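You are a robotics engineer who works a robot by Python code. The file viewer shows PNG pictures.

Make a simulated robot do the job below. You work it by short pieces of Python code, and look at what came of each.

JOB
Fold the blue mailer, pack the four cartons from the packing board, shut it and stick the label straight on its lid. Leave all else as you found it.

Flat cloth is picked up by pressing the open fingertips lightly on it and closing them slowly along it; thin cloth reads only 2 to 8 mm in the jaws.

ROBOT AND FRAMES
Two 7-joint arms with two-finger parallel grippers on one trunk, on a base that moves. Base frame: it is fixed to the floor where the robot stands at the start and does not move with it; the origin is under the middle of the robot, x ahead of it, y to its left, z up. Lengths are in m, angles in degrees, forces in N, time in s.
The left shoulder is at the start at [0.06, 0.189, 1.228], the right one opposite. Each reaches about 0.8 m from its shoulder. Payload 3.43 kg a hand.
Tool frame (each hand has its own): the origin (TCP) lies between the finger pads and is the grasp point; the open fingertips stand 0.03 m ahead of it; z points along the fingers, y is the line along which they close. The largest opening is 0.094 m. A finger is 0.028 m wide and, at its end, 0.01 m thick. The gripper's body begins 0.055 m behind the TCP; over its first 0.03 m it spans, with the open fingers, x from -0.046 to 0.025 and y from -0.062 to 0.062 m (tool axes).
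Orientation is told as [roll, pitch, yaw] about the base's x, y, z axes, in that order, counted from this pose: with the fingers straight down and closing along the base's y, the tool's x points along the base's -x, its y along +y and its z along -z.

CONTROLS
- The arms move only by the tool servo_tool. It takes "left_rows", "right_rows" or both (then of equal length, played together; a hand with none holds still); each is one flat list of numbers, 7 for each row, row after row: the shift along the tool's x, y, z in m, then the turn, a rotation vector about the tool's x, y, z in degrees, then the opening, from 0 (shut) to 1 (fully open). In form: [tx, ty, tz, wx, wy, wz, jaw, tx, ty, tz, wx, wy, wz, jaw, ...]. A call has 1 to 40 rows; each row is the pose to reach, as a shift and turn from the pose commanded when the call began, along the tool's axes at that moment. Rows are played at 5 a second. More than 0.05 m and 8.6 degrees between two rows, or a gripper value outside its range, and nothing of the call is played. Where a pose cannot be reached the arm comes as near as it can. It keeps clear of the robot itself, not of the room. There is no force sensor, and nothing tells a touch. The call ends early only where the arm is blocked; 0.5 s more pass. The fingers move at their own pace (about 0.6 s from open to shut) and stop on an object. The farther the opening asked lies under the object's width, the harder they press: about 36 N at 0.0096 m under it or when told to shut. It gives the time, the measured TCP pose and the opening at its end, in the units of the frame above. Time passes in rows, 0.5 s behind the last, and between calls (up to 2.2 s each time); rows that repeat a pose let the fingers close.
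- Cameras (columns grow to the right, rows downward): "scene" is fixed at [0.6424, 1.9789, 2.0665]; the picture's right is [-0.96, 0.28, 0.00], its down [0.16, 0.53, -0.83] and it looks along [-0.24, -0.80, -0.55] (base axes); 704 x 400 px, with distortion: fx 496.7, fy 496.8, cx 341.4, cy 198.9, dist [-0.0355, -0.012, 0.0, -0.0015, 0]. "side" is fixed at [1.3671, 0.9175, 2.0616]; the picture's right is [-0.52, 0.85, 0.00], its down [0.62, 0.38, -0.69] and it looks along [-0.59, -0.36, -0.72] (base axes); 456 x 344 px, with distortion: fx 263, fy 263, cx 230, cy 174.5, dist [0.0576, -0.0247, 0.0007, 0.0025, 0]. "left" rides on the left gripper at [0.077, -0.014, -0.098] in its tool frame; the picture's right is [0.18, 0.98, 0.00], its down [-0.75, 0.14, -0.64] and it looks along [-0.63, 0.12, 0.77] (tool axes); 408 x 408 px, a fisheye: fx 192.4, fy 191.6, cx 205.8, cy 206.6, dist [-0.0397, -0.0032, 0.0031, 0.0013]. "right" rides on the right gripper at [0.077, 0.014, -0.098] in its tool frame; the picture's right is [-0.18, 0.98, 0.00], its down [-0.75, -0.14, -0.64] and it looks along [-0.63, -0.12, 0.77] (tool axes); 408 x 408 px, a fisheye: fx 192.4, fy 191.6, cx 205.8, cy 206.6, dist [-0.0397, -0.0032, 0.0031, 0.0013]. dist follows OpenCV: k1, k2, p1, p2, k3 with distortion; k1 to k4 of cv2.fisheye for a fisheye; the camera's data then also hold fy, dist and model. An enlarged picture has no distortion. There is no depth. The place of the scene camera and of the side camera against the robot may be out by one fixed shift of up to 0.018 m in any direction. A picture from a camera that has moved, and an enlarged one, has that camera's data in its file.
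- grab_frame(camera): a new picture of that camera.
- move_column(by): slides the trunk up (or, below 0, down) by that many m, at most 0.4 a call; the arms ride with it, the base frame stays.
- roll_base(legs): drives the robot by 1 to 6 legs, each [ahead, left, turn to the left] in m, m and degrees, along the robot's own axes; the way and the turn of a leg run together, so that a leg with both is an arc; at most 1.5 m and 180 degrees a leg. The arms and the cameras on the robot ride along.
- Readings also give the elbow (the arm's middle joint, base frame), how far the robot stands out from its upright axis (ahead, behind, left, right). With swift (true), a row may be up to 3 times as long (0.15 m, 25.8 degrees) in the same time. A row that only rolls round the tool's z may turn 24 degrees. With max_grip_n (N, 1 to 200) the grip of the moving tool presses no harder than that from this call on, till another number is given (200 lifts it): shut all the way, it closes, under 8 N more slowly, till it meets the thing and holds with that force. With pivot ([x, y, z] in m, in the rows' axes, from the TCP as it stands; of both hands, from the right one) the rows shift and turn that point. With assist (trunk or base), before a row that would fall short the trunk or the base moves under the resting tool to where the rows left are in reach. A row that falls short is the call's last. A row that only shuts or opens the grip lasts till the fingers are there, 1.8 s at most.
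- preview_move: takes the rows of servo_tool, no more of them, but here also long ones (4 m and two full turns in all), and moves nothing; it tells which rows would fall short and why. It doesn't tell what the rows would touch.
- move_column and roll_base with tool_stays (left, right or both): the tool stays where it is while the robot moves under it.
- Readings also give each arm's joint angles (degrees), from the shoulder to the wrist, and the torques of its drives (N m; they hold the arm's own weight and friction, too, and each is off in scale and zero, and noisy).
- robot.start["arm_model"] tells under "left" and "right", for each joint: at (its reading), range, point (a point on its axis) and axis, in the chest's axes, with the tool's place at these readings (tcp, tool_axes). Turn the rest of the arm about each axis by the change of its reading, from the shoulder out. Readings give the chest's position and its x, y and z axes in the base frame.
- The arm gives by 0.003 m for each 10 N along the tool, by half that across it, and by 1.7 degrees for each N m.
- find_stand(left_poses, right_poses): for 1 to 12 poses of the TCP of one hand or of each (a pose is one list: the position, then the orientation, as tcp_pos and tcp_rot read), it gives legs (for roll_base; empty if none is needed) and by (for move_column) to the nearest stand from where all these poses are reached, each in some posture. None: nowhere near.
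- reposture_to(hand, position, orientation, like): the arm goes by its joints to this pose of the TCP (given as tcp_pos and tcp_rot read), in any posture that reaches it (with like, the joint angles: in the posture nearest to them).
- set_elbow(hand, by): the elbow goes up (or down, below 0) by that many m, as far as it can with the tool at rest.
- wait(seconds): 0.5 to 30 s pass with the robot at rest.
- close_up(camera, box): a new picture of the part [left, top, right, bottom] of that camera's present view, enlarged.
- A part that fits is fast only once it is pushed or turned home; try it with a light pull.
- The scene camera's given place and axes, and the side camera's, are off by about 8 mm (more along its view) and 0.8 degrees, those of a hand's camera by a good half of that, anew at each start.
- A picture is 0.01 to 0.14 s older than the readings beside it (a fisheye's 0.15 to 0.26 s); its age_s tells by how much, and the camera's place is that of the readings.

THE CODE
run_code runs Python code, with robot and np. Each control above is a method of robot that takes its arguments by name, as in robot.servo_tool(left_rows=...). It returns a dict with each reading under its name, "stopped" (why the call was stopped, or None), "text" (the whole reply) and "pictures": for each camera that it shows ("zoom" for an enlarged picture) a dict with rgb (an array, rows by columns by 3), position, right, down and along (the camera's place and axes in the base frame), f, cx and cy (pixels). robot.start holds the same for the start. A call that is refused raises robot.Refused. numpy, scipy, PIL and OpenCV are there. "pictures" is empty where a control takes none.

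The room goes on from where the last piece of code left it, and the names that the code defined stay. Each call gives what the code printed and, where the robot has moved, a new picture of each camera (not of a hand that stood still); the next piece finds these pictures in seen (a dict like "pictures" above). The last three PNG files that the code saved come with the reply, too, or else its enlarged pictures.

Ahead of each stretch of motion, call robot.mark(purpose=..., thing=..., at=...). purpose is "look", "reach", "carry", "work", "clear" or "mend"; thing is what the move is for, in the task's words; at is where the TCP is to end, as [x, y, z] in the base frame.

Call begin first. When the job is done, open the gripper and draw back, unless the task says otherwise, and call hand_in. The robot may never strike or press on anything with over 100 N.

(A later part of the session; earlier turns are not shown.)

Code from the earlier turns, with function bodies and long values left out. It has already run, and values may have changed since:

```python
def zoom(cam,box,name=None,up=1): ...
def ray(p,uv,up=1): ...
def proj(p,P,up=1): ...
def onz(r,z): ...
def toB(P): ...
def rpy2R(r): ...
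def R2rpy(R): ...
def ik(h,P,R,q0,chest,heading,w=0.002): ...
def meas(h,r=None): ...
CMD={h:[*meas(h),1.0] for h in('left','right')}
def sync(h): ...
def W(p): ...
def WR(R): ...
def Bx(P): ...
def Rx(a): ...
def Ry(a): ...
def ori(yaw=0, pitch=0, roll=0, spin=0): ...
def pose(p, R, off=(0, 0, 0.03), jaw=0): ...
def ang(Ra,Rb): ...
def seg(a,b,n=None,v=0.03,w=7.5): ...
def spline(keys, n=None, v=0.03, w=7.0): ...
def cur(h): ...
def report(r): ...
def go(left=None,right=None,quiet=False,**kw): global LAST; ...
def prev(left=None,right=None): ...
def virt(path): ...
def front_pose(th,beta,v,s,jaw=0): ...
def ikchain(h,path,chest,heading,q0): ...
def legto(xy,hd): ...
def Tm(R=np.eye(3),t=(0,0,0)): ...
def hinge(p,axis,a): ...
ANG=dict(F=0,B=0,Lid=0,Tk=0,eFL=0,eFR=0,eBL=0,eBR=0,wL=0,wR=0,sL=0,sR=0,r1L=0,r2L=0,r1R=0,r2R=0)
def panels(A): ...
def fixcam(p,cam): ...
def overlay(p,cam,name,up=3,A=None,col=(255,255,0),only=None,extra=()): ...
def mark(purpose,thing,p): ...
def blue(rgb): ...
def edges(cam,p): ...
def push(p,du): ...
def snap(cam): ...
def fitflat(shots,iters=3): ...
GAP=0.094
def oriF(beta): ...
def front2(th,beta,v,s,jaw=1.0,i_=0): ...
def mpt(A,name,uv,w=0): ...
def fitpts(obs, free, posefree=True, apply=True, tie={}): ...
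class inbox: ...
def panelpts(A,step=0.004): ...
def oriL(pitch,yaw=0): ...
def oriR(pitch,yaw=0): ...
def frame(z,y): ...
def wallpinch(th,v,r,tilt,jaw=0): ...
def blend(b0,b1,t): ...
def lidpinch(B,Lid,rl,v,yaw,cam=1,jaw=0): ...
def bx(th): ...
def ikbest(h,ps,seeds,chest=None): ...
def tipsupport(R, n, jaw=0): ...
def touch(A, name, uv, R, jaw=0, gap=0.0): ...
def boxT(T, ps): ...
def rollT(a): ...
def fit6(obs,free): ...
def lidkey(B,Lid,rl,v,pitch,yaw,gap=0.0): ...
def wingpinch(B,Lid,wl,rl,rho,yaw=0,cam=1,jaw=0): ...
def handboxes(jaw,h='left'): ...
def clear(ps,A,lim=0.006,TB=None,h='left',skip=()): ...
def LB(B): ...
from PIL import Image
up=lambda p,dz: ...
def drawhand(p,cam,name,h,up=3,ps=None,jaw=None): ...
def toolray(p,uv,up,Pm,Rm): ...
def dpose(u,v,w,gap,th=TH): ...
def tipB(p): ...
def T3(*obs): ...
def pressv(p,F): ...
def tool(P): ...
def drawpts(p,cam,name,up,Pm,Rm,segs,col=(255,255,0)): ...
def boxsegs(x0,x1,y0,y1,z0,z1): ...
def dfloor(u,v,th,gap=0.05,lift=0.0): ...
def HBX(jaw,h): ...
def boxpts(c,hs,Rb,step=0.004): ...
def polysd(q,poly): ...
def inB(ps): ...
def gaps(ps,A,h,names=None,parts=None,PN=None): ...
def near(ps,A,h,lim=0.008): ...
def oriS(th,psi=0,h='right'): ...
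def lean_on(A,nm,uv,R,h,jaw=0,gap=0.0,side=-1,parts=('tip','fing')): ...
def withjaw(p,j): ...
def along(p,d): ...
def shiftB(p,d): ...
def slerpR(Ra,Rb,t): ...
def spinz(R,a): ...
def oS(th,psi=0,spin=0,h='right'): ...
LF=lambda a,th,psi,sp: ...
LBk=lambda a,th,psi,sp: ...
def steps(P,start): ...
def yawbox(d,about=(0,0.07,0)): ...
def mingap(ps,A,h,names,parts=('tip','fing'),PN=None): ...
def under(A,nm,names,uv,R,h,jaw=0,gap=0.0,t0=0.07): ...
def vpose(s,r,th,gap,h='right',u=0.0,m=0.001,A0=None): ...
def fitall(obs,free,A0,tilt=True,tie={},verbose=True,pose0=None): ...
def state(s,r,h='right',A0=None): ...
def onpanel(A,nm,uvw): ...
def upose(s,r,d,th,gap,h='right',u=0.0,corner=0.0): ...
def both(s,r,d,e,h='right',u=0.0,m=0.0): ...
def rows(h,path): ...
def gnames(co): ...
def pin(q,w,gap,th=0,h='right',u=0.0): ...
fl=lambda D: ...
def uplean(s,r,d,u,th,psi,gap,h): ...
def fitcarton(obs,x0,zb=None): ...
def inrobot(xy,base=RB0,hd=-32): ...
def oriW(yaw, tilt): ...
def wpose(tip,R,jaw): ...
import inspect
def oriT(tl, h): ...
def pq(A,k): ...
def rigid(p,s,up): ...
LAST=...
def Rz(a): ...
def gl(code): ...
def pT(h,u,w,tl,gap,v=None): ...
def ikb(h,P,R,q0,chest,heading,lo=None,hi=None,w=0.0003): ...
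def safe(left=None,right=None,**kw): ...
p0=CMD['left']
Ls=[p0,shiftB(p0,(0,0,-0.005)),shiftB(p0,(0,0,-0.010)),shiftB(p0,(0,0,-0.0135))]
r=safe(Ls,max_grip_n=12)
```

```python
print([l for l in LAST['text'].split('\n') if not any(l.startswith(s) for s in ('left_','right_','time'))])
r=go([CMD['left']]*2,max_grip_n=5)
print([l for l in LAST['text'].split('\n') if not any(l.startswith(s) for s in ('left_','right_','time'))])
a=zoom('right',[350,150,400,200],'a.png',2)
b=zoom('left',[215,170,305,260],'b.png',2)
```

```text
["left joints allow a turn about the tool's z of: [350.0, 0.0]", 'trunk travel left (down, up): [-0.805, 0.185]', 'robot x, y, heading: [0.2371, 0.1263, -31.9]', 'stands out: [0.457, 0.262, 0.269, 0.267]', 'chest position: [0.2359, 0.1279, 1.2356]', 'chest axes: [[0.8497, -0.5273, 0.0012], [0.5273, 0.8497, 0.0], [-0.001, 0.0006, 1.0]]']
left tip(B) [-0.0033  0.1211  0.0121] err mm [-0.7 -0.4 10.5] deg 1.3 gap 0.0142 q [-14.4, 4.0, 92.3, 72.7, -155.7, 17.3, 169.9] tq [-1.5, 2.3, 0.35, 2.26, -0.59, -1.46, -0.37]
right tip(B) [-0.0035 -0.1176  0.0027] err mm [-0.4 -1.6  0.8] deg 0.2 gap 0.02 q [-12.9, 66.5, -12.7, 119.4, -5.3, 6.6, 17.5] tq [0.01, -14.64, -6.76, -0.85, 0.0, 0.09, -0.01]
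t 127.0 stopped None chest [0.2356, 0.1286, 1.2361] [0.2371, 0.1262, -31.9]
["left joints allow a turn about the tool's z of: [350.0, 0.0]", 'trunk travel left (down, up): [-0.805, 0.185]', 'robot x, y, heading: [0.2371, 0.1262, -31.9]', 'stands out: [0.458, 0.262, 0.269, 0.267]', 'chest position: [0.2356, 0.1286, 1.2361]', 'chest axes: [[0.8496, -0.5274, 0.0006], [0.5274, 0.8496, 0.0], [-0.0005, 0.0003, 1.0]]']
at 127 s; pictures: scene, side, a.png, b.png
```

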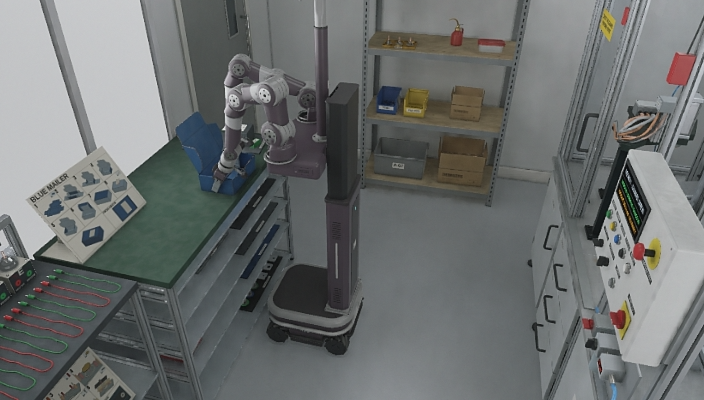

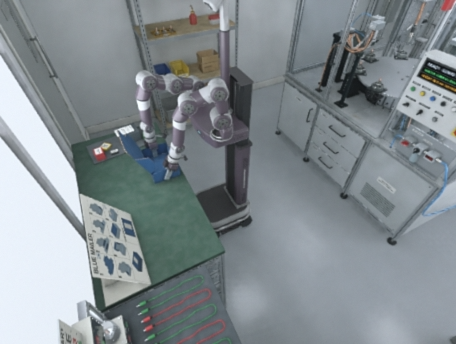

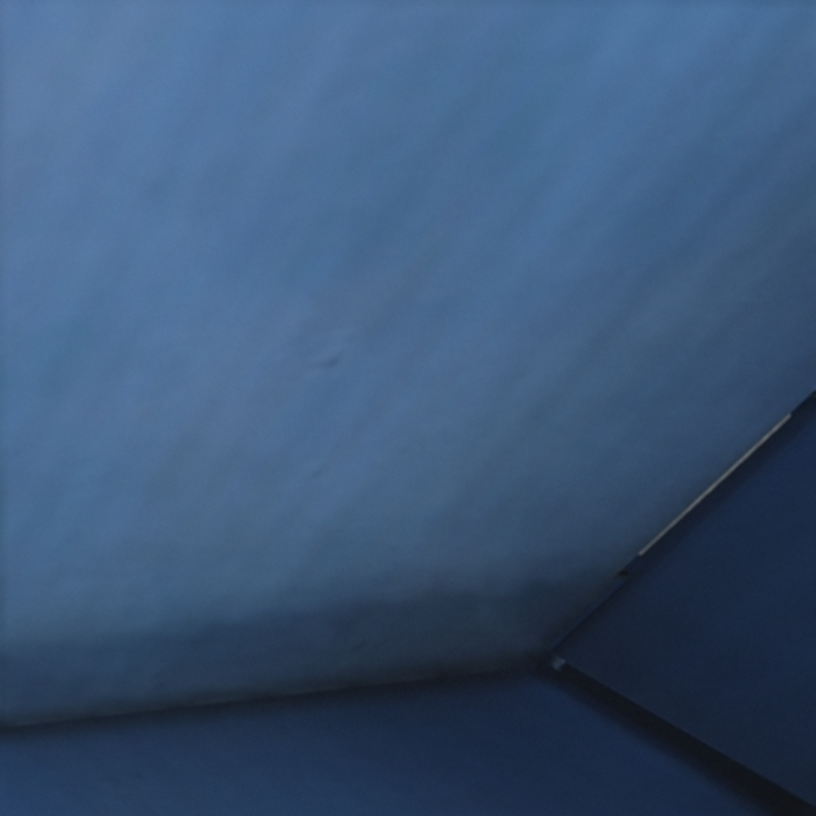

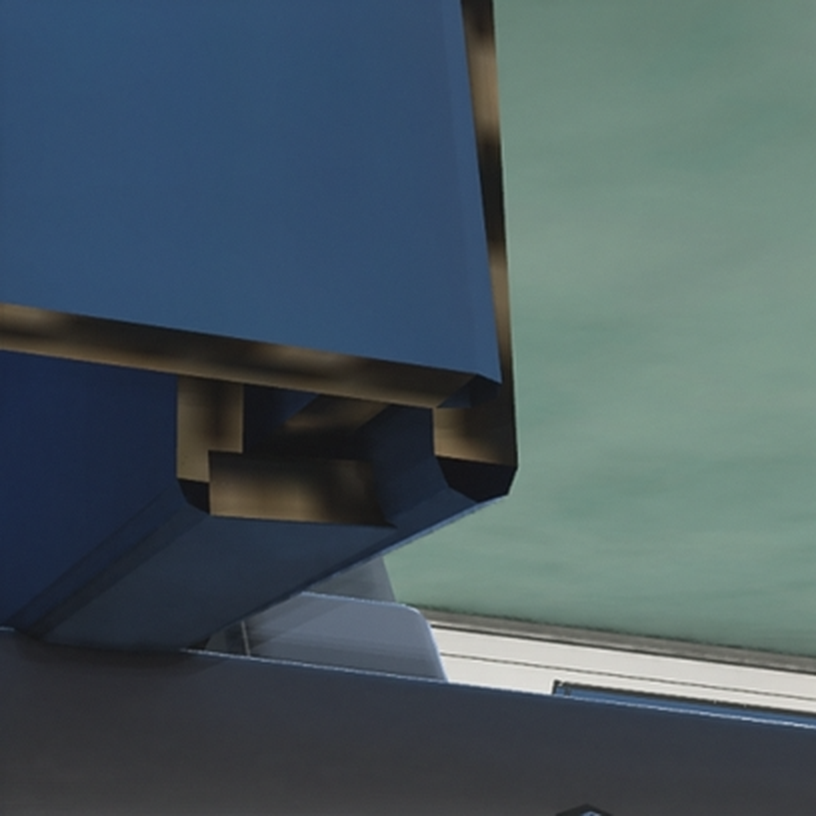

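```python
CMD['right']=(CMD['right'][0],CMD['right'][1],0.02/GAP)
tg=pT('right',0.003,0.0155,29,0.020,0.1181)
ok=None
for n in (5,4,7,8,10):
    Rs=spline([CMD['right'],tg],n=n)
    t=prev(None,Rs+[withjaw(tg,0),withjaw(shiftB(tg,(0,0,-0.007)),0),withjaw(shiftB(tg,(0,0,-0.0135)),0)])
    print(n,t[:60])
    if 'every row' in t: ok=n; break
if ok:
    Rs+=[withjaw(tg,0)]
    mark('work','blue mailer: right inner wall',Rs[-1])
    r=safe(None,Rs,max_grip_n=25)
a=zoom('right',[103,170,193,260],'a.png',2)
b=zoom('left',[0,150,80,240],'b.png',2)
c=zoom('scene',[160,100,280,205],'c.png',2)
```

```text
5 every row is in reach
left tip(B) [-0.0051  0.1206  0.0103] err mm [-2.3 -0.7  8.8] deg 1.8 gap 0.014 q [-14.1, 4.2, 89.8, 75.5, -157.4, 17.0, 171.3] tq [0.4, 1.18, -0.6, 1.83, 0.14, -0.62, -0.19]
right tip(B) [ 0.0017 -0.1182  0.0167] err mm [-1.3 -0.2  1.2] deg 0.5 gap 0.0133 q [-17.1, 5.6, 87.6, 76.2, -155.2, 19.1, 171.0] tq [1.09, -8.49, -7.61, -1.7, 0.03, 0.85, 0.03]
t 130.5 stopped None chest [0.2366, 0.1284, 1.2306] [0.2372, 0.1262, -31.9]
at 131 s; pictures: scene, right, side, a.png, b.png, c.png
```

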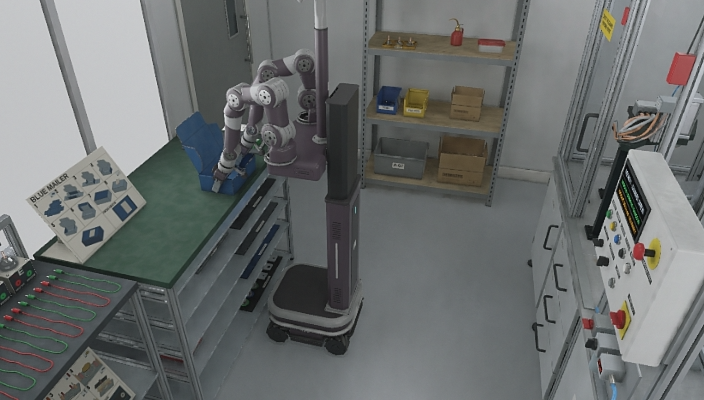

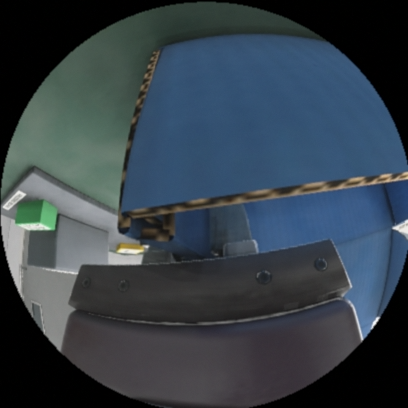

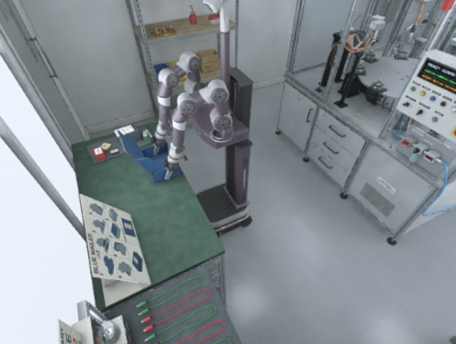

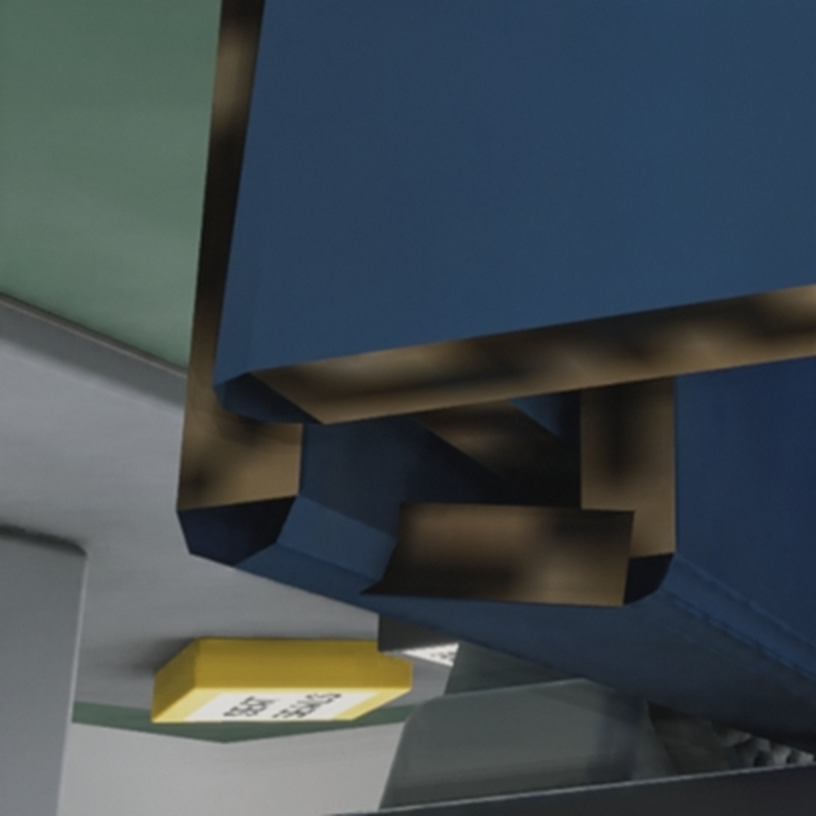

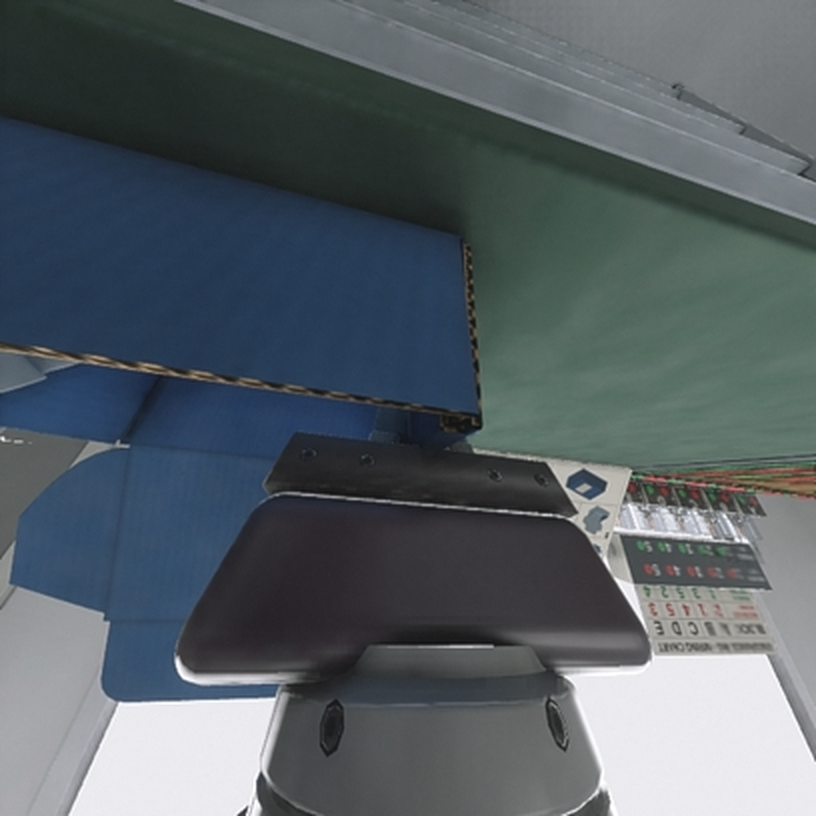

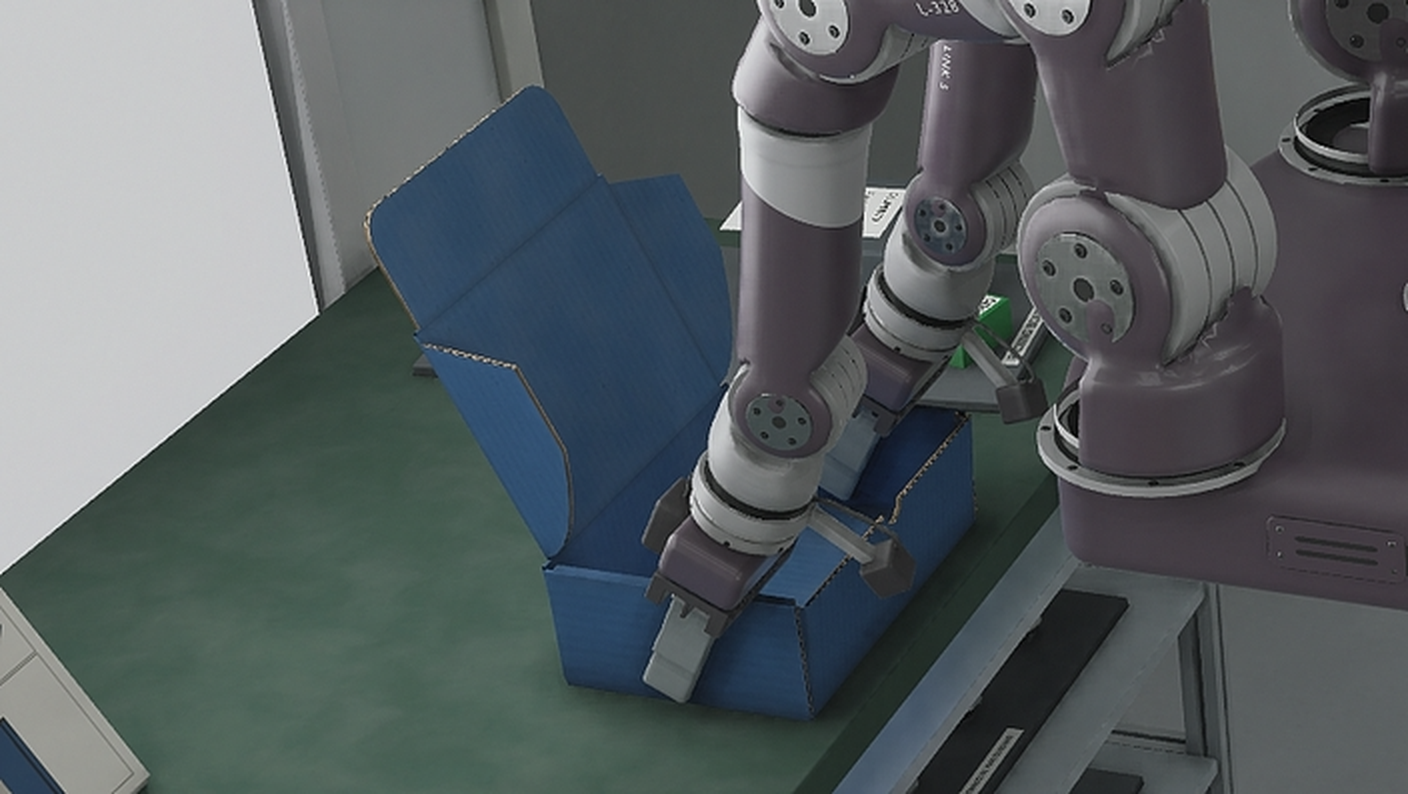

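```python
p0=CMD['right']
Rs=[p0,shiftB(p0,(0,0,-0.005)),shiftB(p0,(0,0,-0.010)),shiftB(p0,(0,0,-0.0135)),shiftB(p0,(0,0,-0.0135))]
mark('work','blue mailer: press right roll top',Rs[-1])
r=safe(None,Rs,max_grip_n=7)
print([l for l in LAST['text'].split('\n') if not any(l.startswith(s) for s in ('left_','right_','time'))])
a=zoom('right',[103,180,193,270],'a.png',2)
b=zoom('left',[215,170,305,260],'b.png',2)
c=zoom('scene',[160,100,280,205],'c.png',2)
```

```text
left tip(B) [-0.0051  0.1206  0.0104] err mm [-2.3 -0.7  8.9] deg 1.8 gap 0.014 q [-14.0, 4.6, 89.6, 75.0, -157.4, 16.9, 171.2] tq [-0.23, 1.05, -0.11, 3.89, 0.16, -0.94, -0.21]
right tip(B) [ 0.001  -0.1183  0.0118] err mm [-1.7 -0.3 10. ] deg 0.7 gap 0.014 q [-16.9, 6.9, 87.4, 75.0, -154.8, 18.1, 170.7] tq [-0.14, 0.12, -0.22, 1.36, -0.29, -0.72, 0.06]
t 131.6 stopped None chest [0.2341, 0.1288, 1.2306] [0.2371, 0.1262, -31.9]
["right joints allow a turn about the tool's z of: [0.0, -350.0]", 'trunk travel left (down, up): [-0.805, 0.185]', 'robot x, y, heading: [0.2371, 0.1262, -31.9]', 'stands out: [0.429, 0.263, 0.268, 0.27]', 'chest position: [0.2341, 0.1288, 1.2306]', 'chest axes: [[0.8495, -0.5276, 0.0027], [0.5276, 0.8495, -0.0001], [-0.0022, 0.0015, 1.0]]']
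at 132 s; pictures: scene, right, side, a.png, b.png, c.png
```

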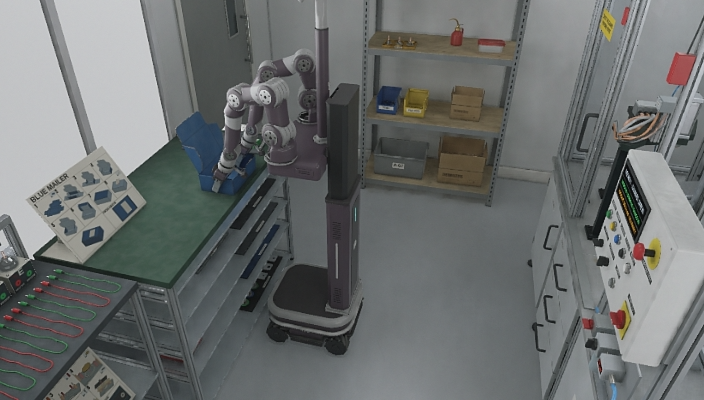

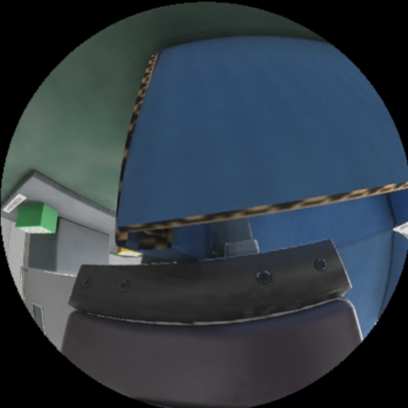

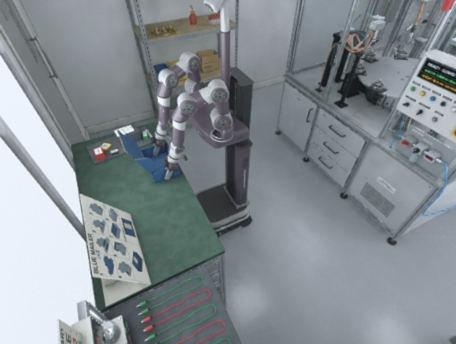

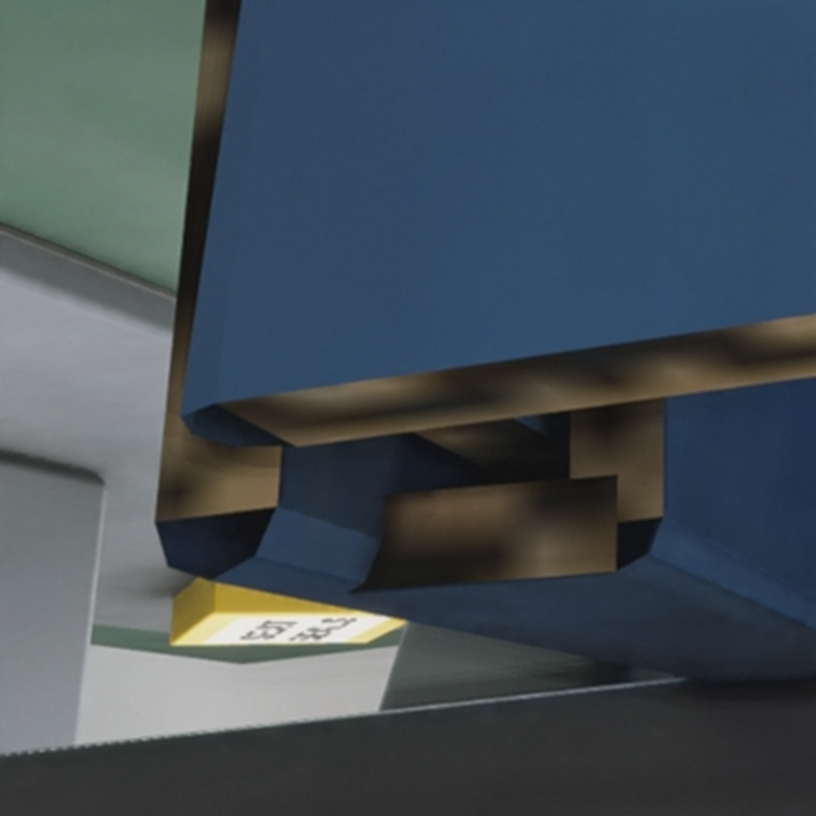

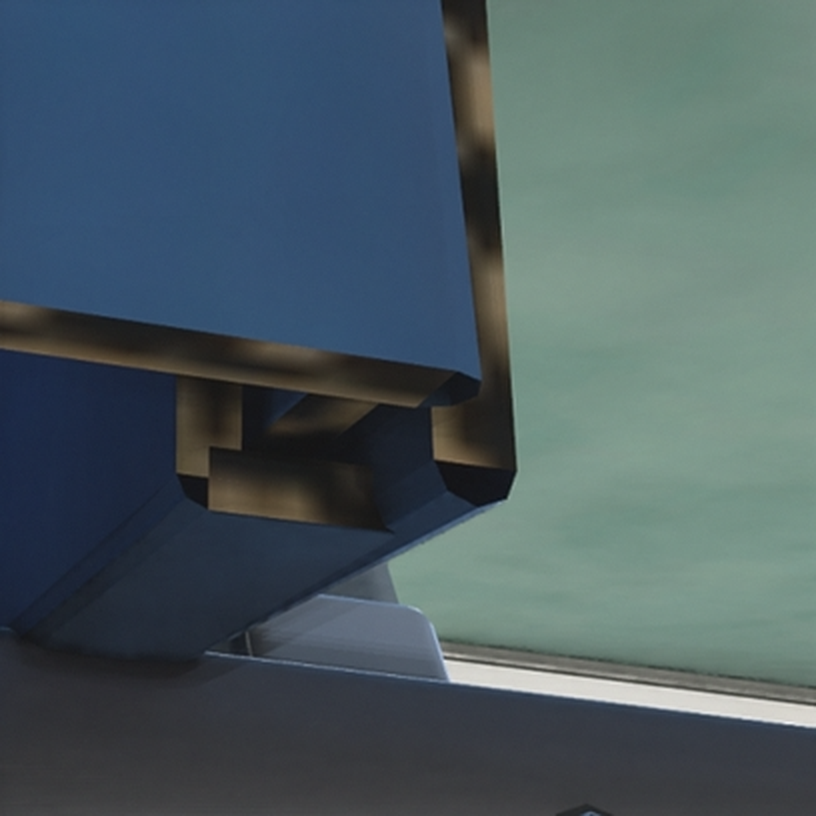

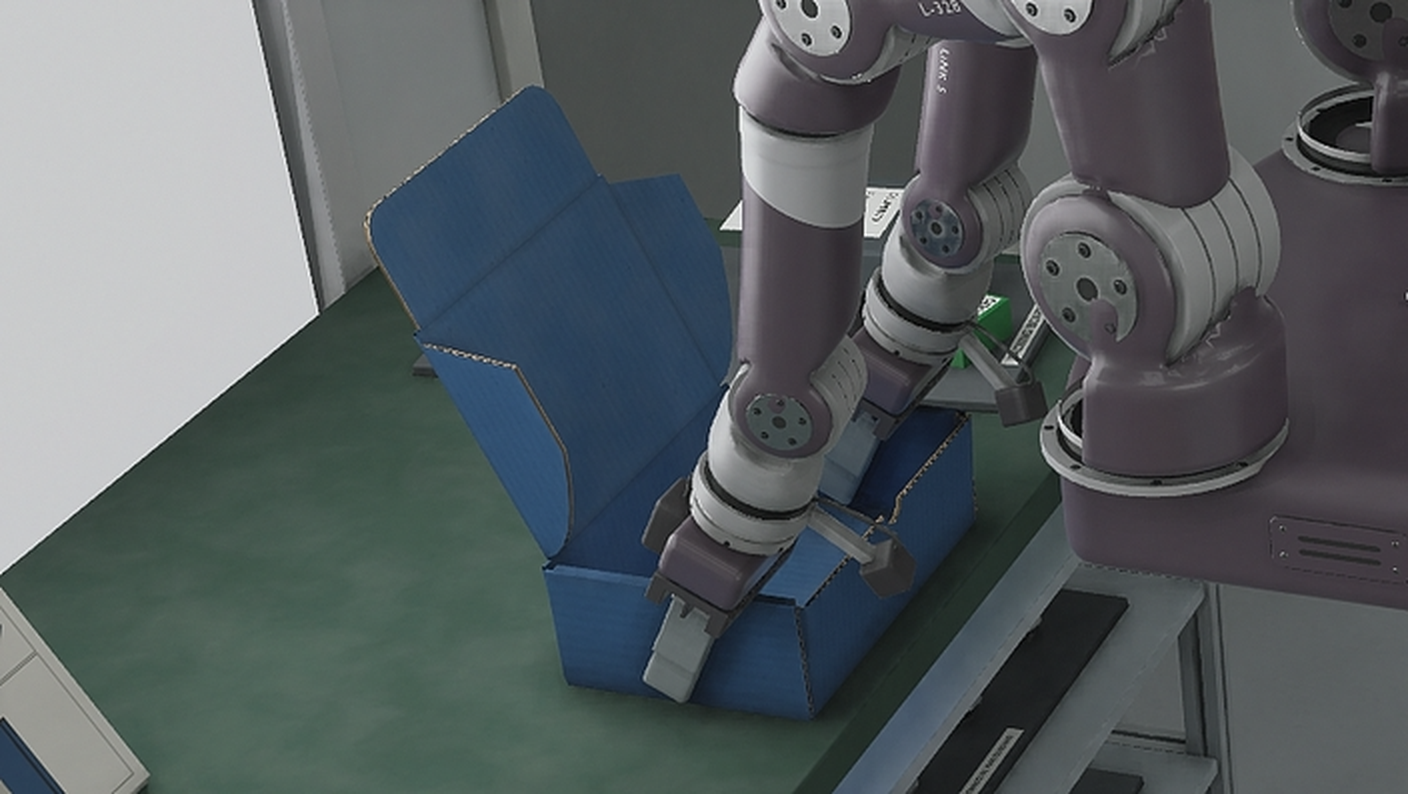

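```python
pl=CMD['left']; p0=CMD['right']
Ls=[withjaw(shiftB(pl,(0,0,0.003)),0.028/GAP),withjaw(shiftB(pl,(0,0,0.010)),0.028/GAP),withjaw(shiftB(pl,(0.001,0,0.018)),0.028/GAP)]
Rs=[shiftB(p0,(0,0,-0.0015))]*3
mark('clear','blue mailer: left wall',Ls[-1])
r=safe(Ls,Rs,max_grip_n=4)
a=zoom('right',[103,180,193,270],'a.png',2)
b=zoom('left',[205,150,305,250],'b.png',2)
c=zoom('scene',[160,100,280,205],'c.png',2)
```

```text
left tip(B) [-0.0001  0.1219  0.021 ] err mm [0.9 0.5 1. ] deg 0.1 gap 0.0279 q [-14.4, 3.8, 89.1, 76.9, -158.1, 19.3, 172.1] tq [0.54, -8.14, -6.45, -1.3, -0.08, 0.64, -0.23]
right tip(B) [ 0.     -0.119   0.0106] err mm [-2.4 -0.9 10.5] deg 1.3 gap 0.014 q [-17.0, 7.9, 87.3, 74.4, -154.4, 17.9, 170.4] tq [-0.13, -0.28, -1.45, -0.42, -0.17, -0.32, -0.01]
t 133.4 stopped None chest [0.2364, 0.1301, 1.2332] [0.2371, 0.1262, -31.9]
at 133 s; pictures: scene, left, side, a.png, b.png, c.png
```

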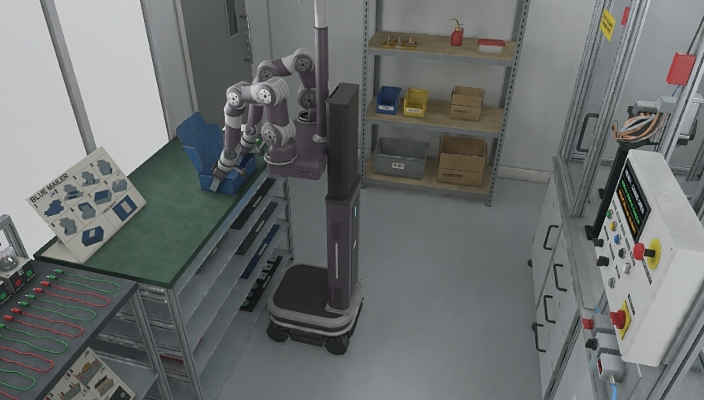

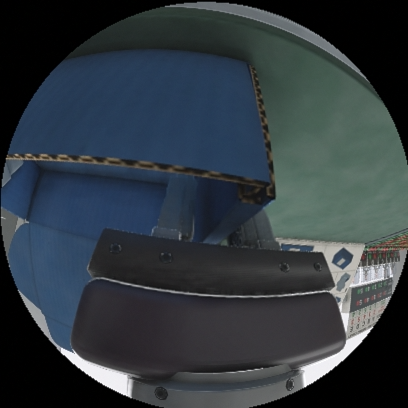

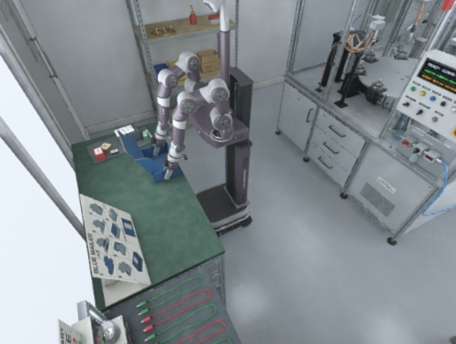

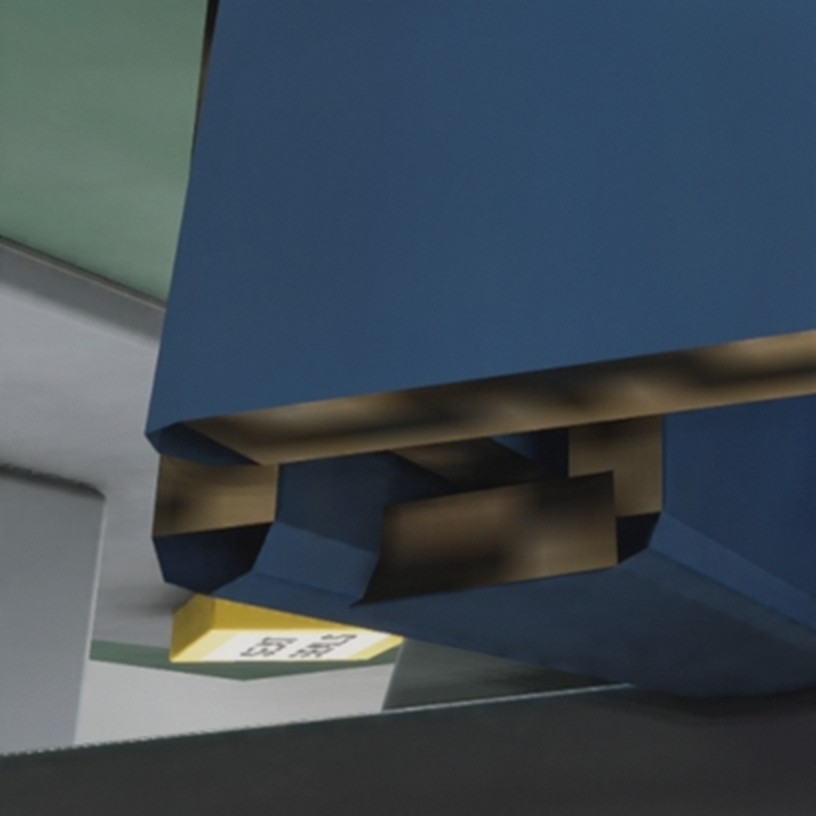

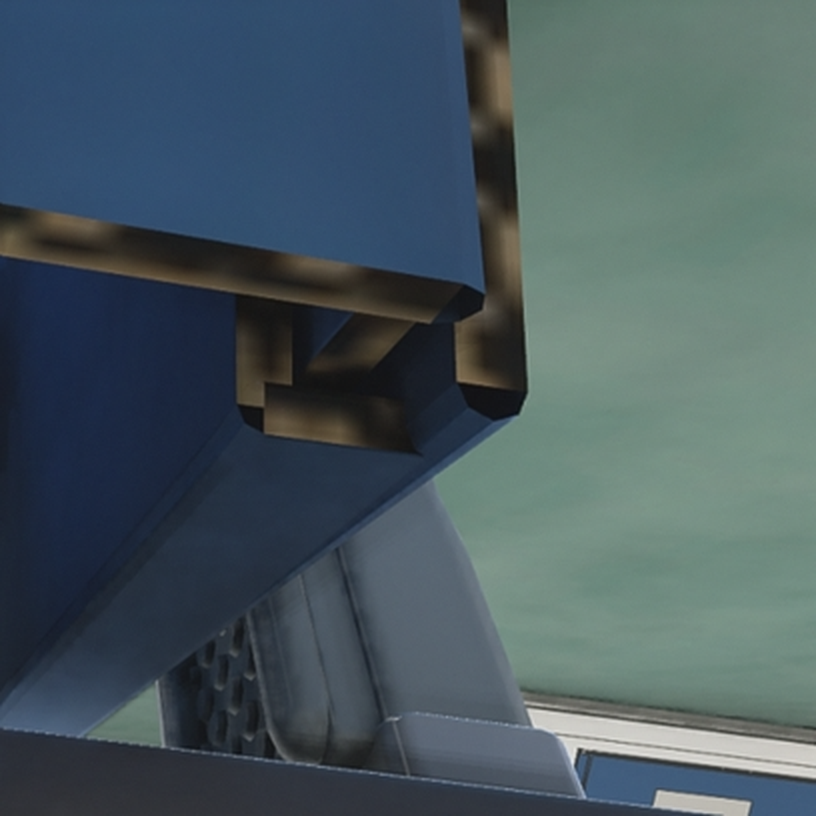

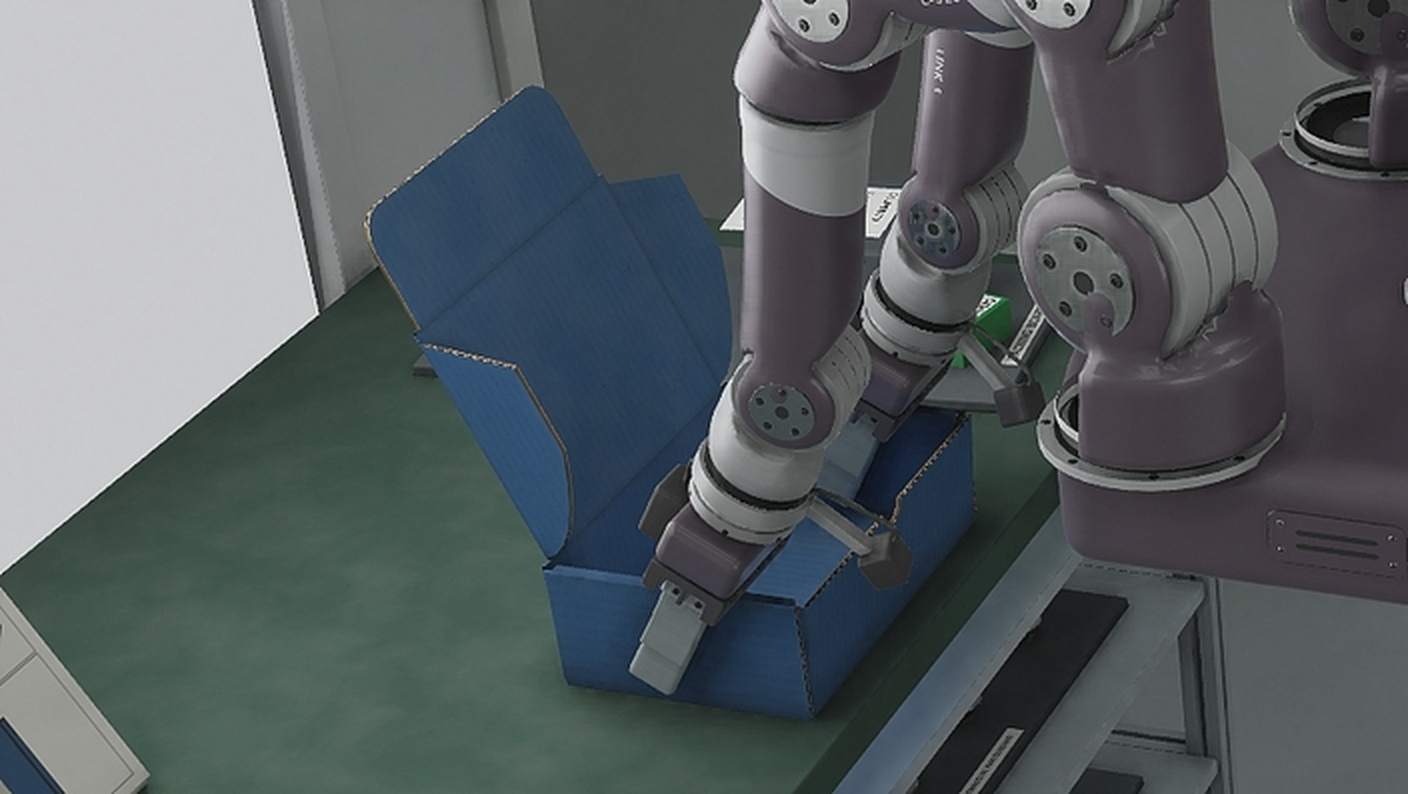

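```python
p0=CMD['right']
Rs=[withjaw(shiftB(p0,(0,0,0.004)),0.028/GAP),withjaw(shiftB(p0,(0,0,0.012)),0.028/GAP),withjaw(shiftB(p0,(0,0,0.024)),0.028/GAP)]
mark('clear','blue mailer: right wall',Rs[-1])
r=safe(None,Rs,max_grip_n=200)
a=zoom('right',[103,140,213,250],'a.png',2)
b=zoom('left',[205,150,305,250],'b.png',2)
c=zoom('scene',[160,100,280,205],'c.png',2)
```

```text
left tip(B) [0.0021 0.1221 0.0206] err mm [3.1 0.7 0.6] deg 0.1 gap 0.0279 q [-14.4, 3.6, 89.1, 77.0, -158.1, 19.3, 172.1] tq [0.2, -7.13, -6.47, -1.81, 0.01, 0.69, -0.22]
right tip(B) [ 0.0028 -0.1185  0.025 ] err mm [-0.3 -0.5  0.5] deg 0.3 gap 0.0282 q [-17.1, 4.0, 87.8, 77.2, -154.2, 19.0, 170.0] tq [-0.17, -8.3, -7.59, -2.2, -0.14, 0.63, 0.06]
t 134.6 stopped None chest [0.2397, 0.126, 1.2342] [0.2372, 0.1262, -31.9]
at 135 s; pictures: scene, right, side, a.png, b.png, c.png
```

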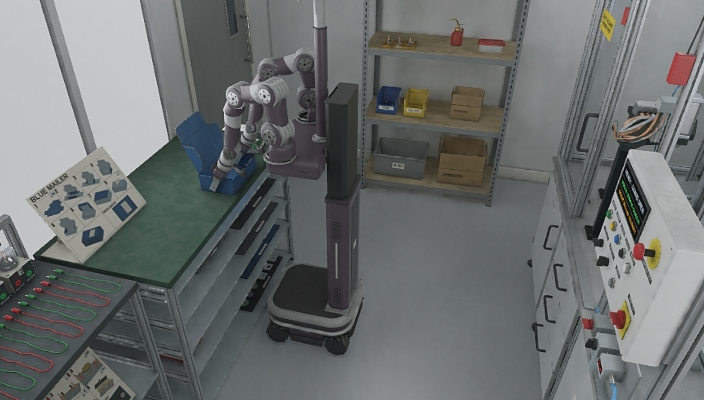

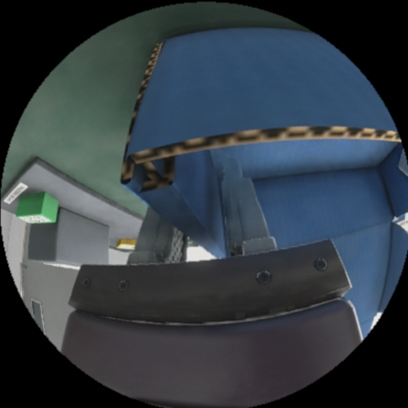

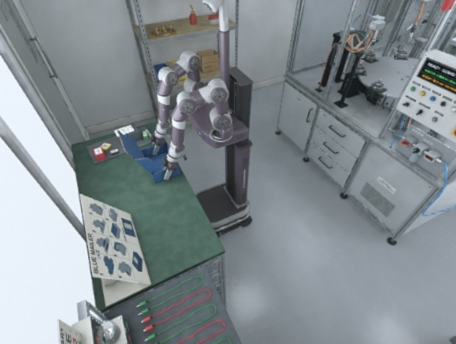

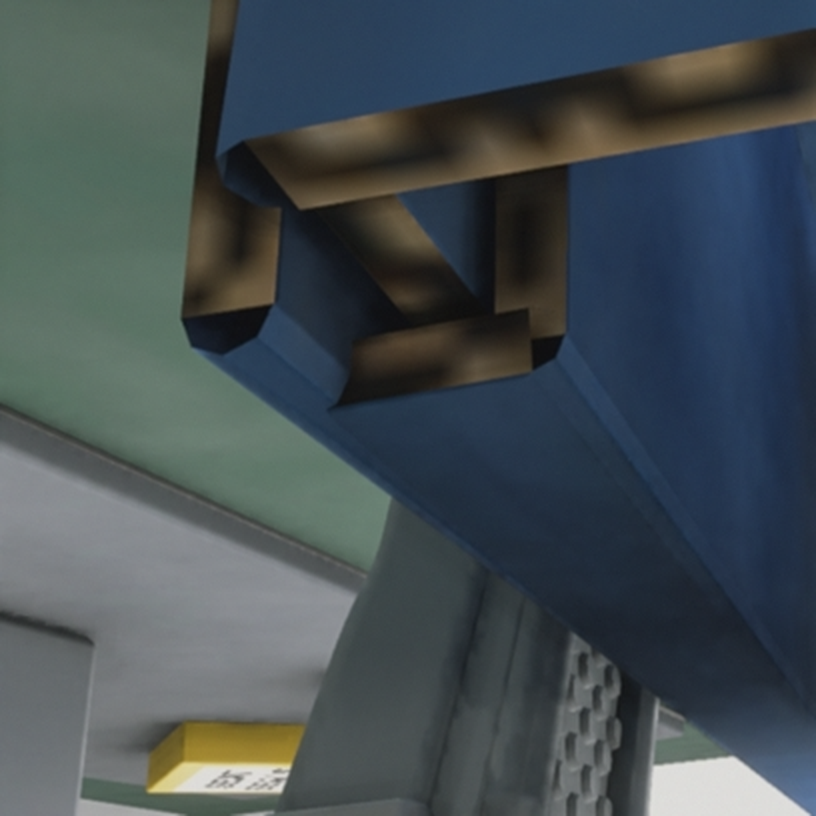

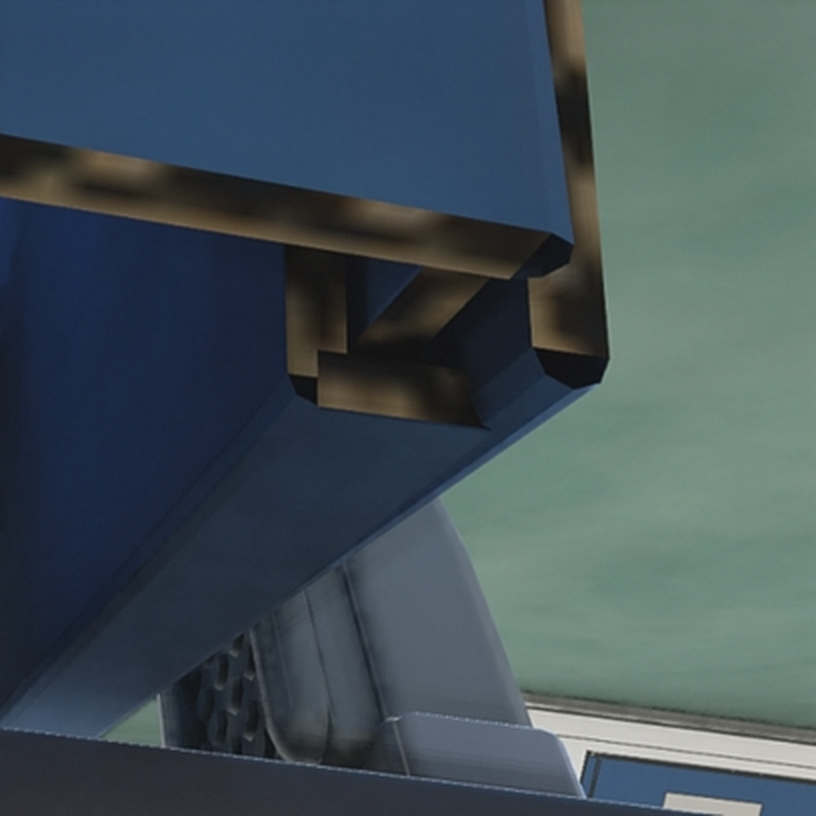

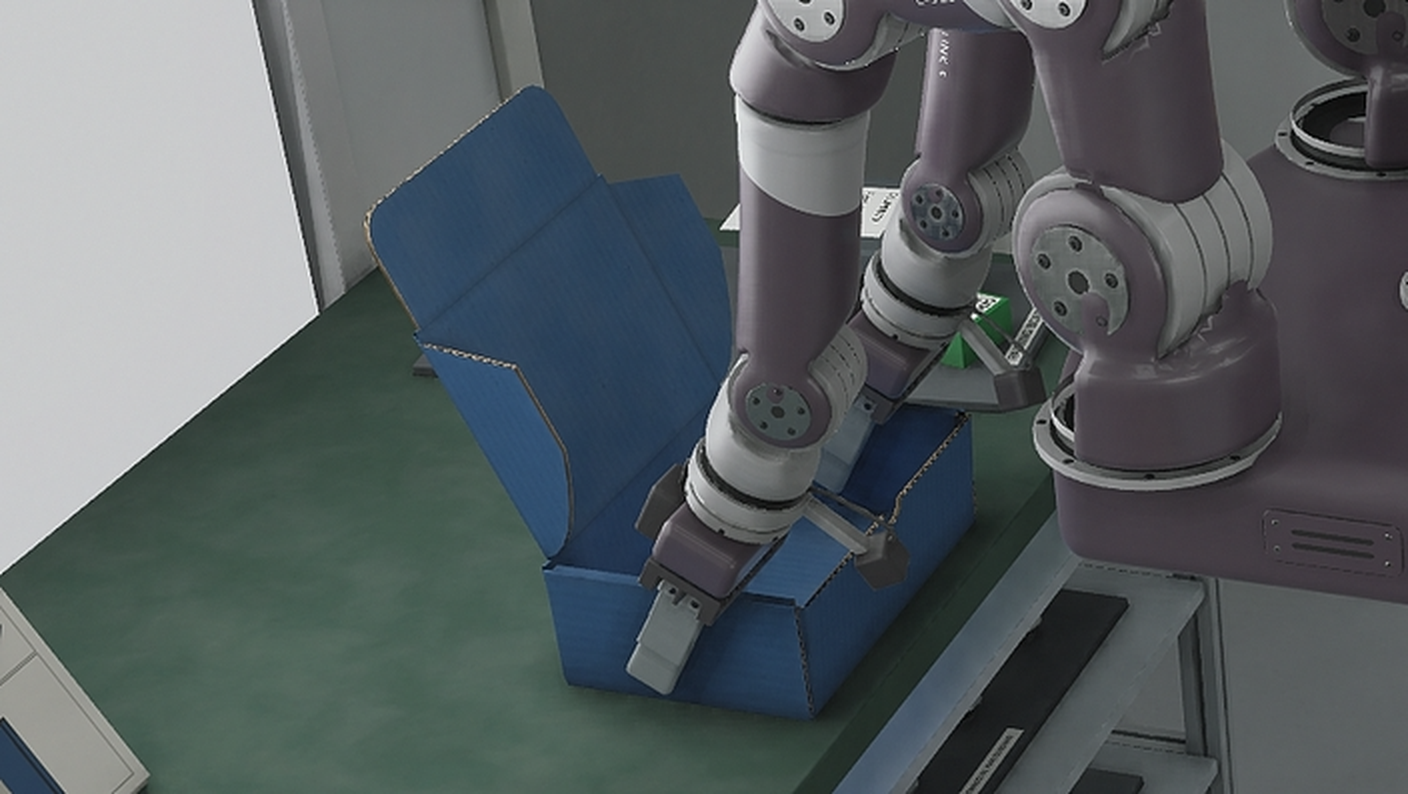

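```python
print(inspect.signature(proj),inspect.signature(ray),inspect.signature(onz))
zl=zoom('left',[0,0,408,408],'t.png',1); zr=zoom('right',[0,0,408,408],'t.png',1); zs=zoom('scene',[160,100,280,205],'t.png',1)
overlay(zl,'left','a.png',2,ANG); overlay(zr,'right','b.png',2,ANG); overlay(zs,'scene','c.png',2,ANG)
```

```text
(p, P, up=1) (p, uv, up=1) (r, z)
at 135 s; pictures: a.png, b.png, c.png
```

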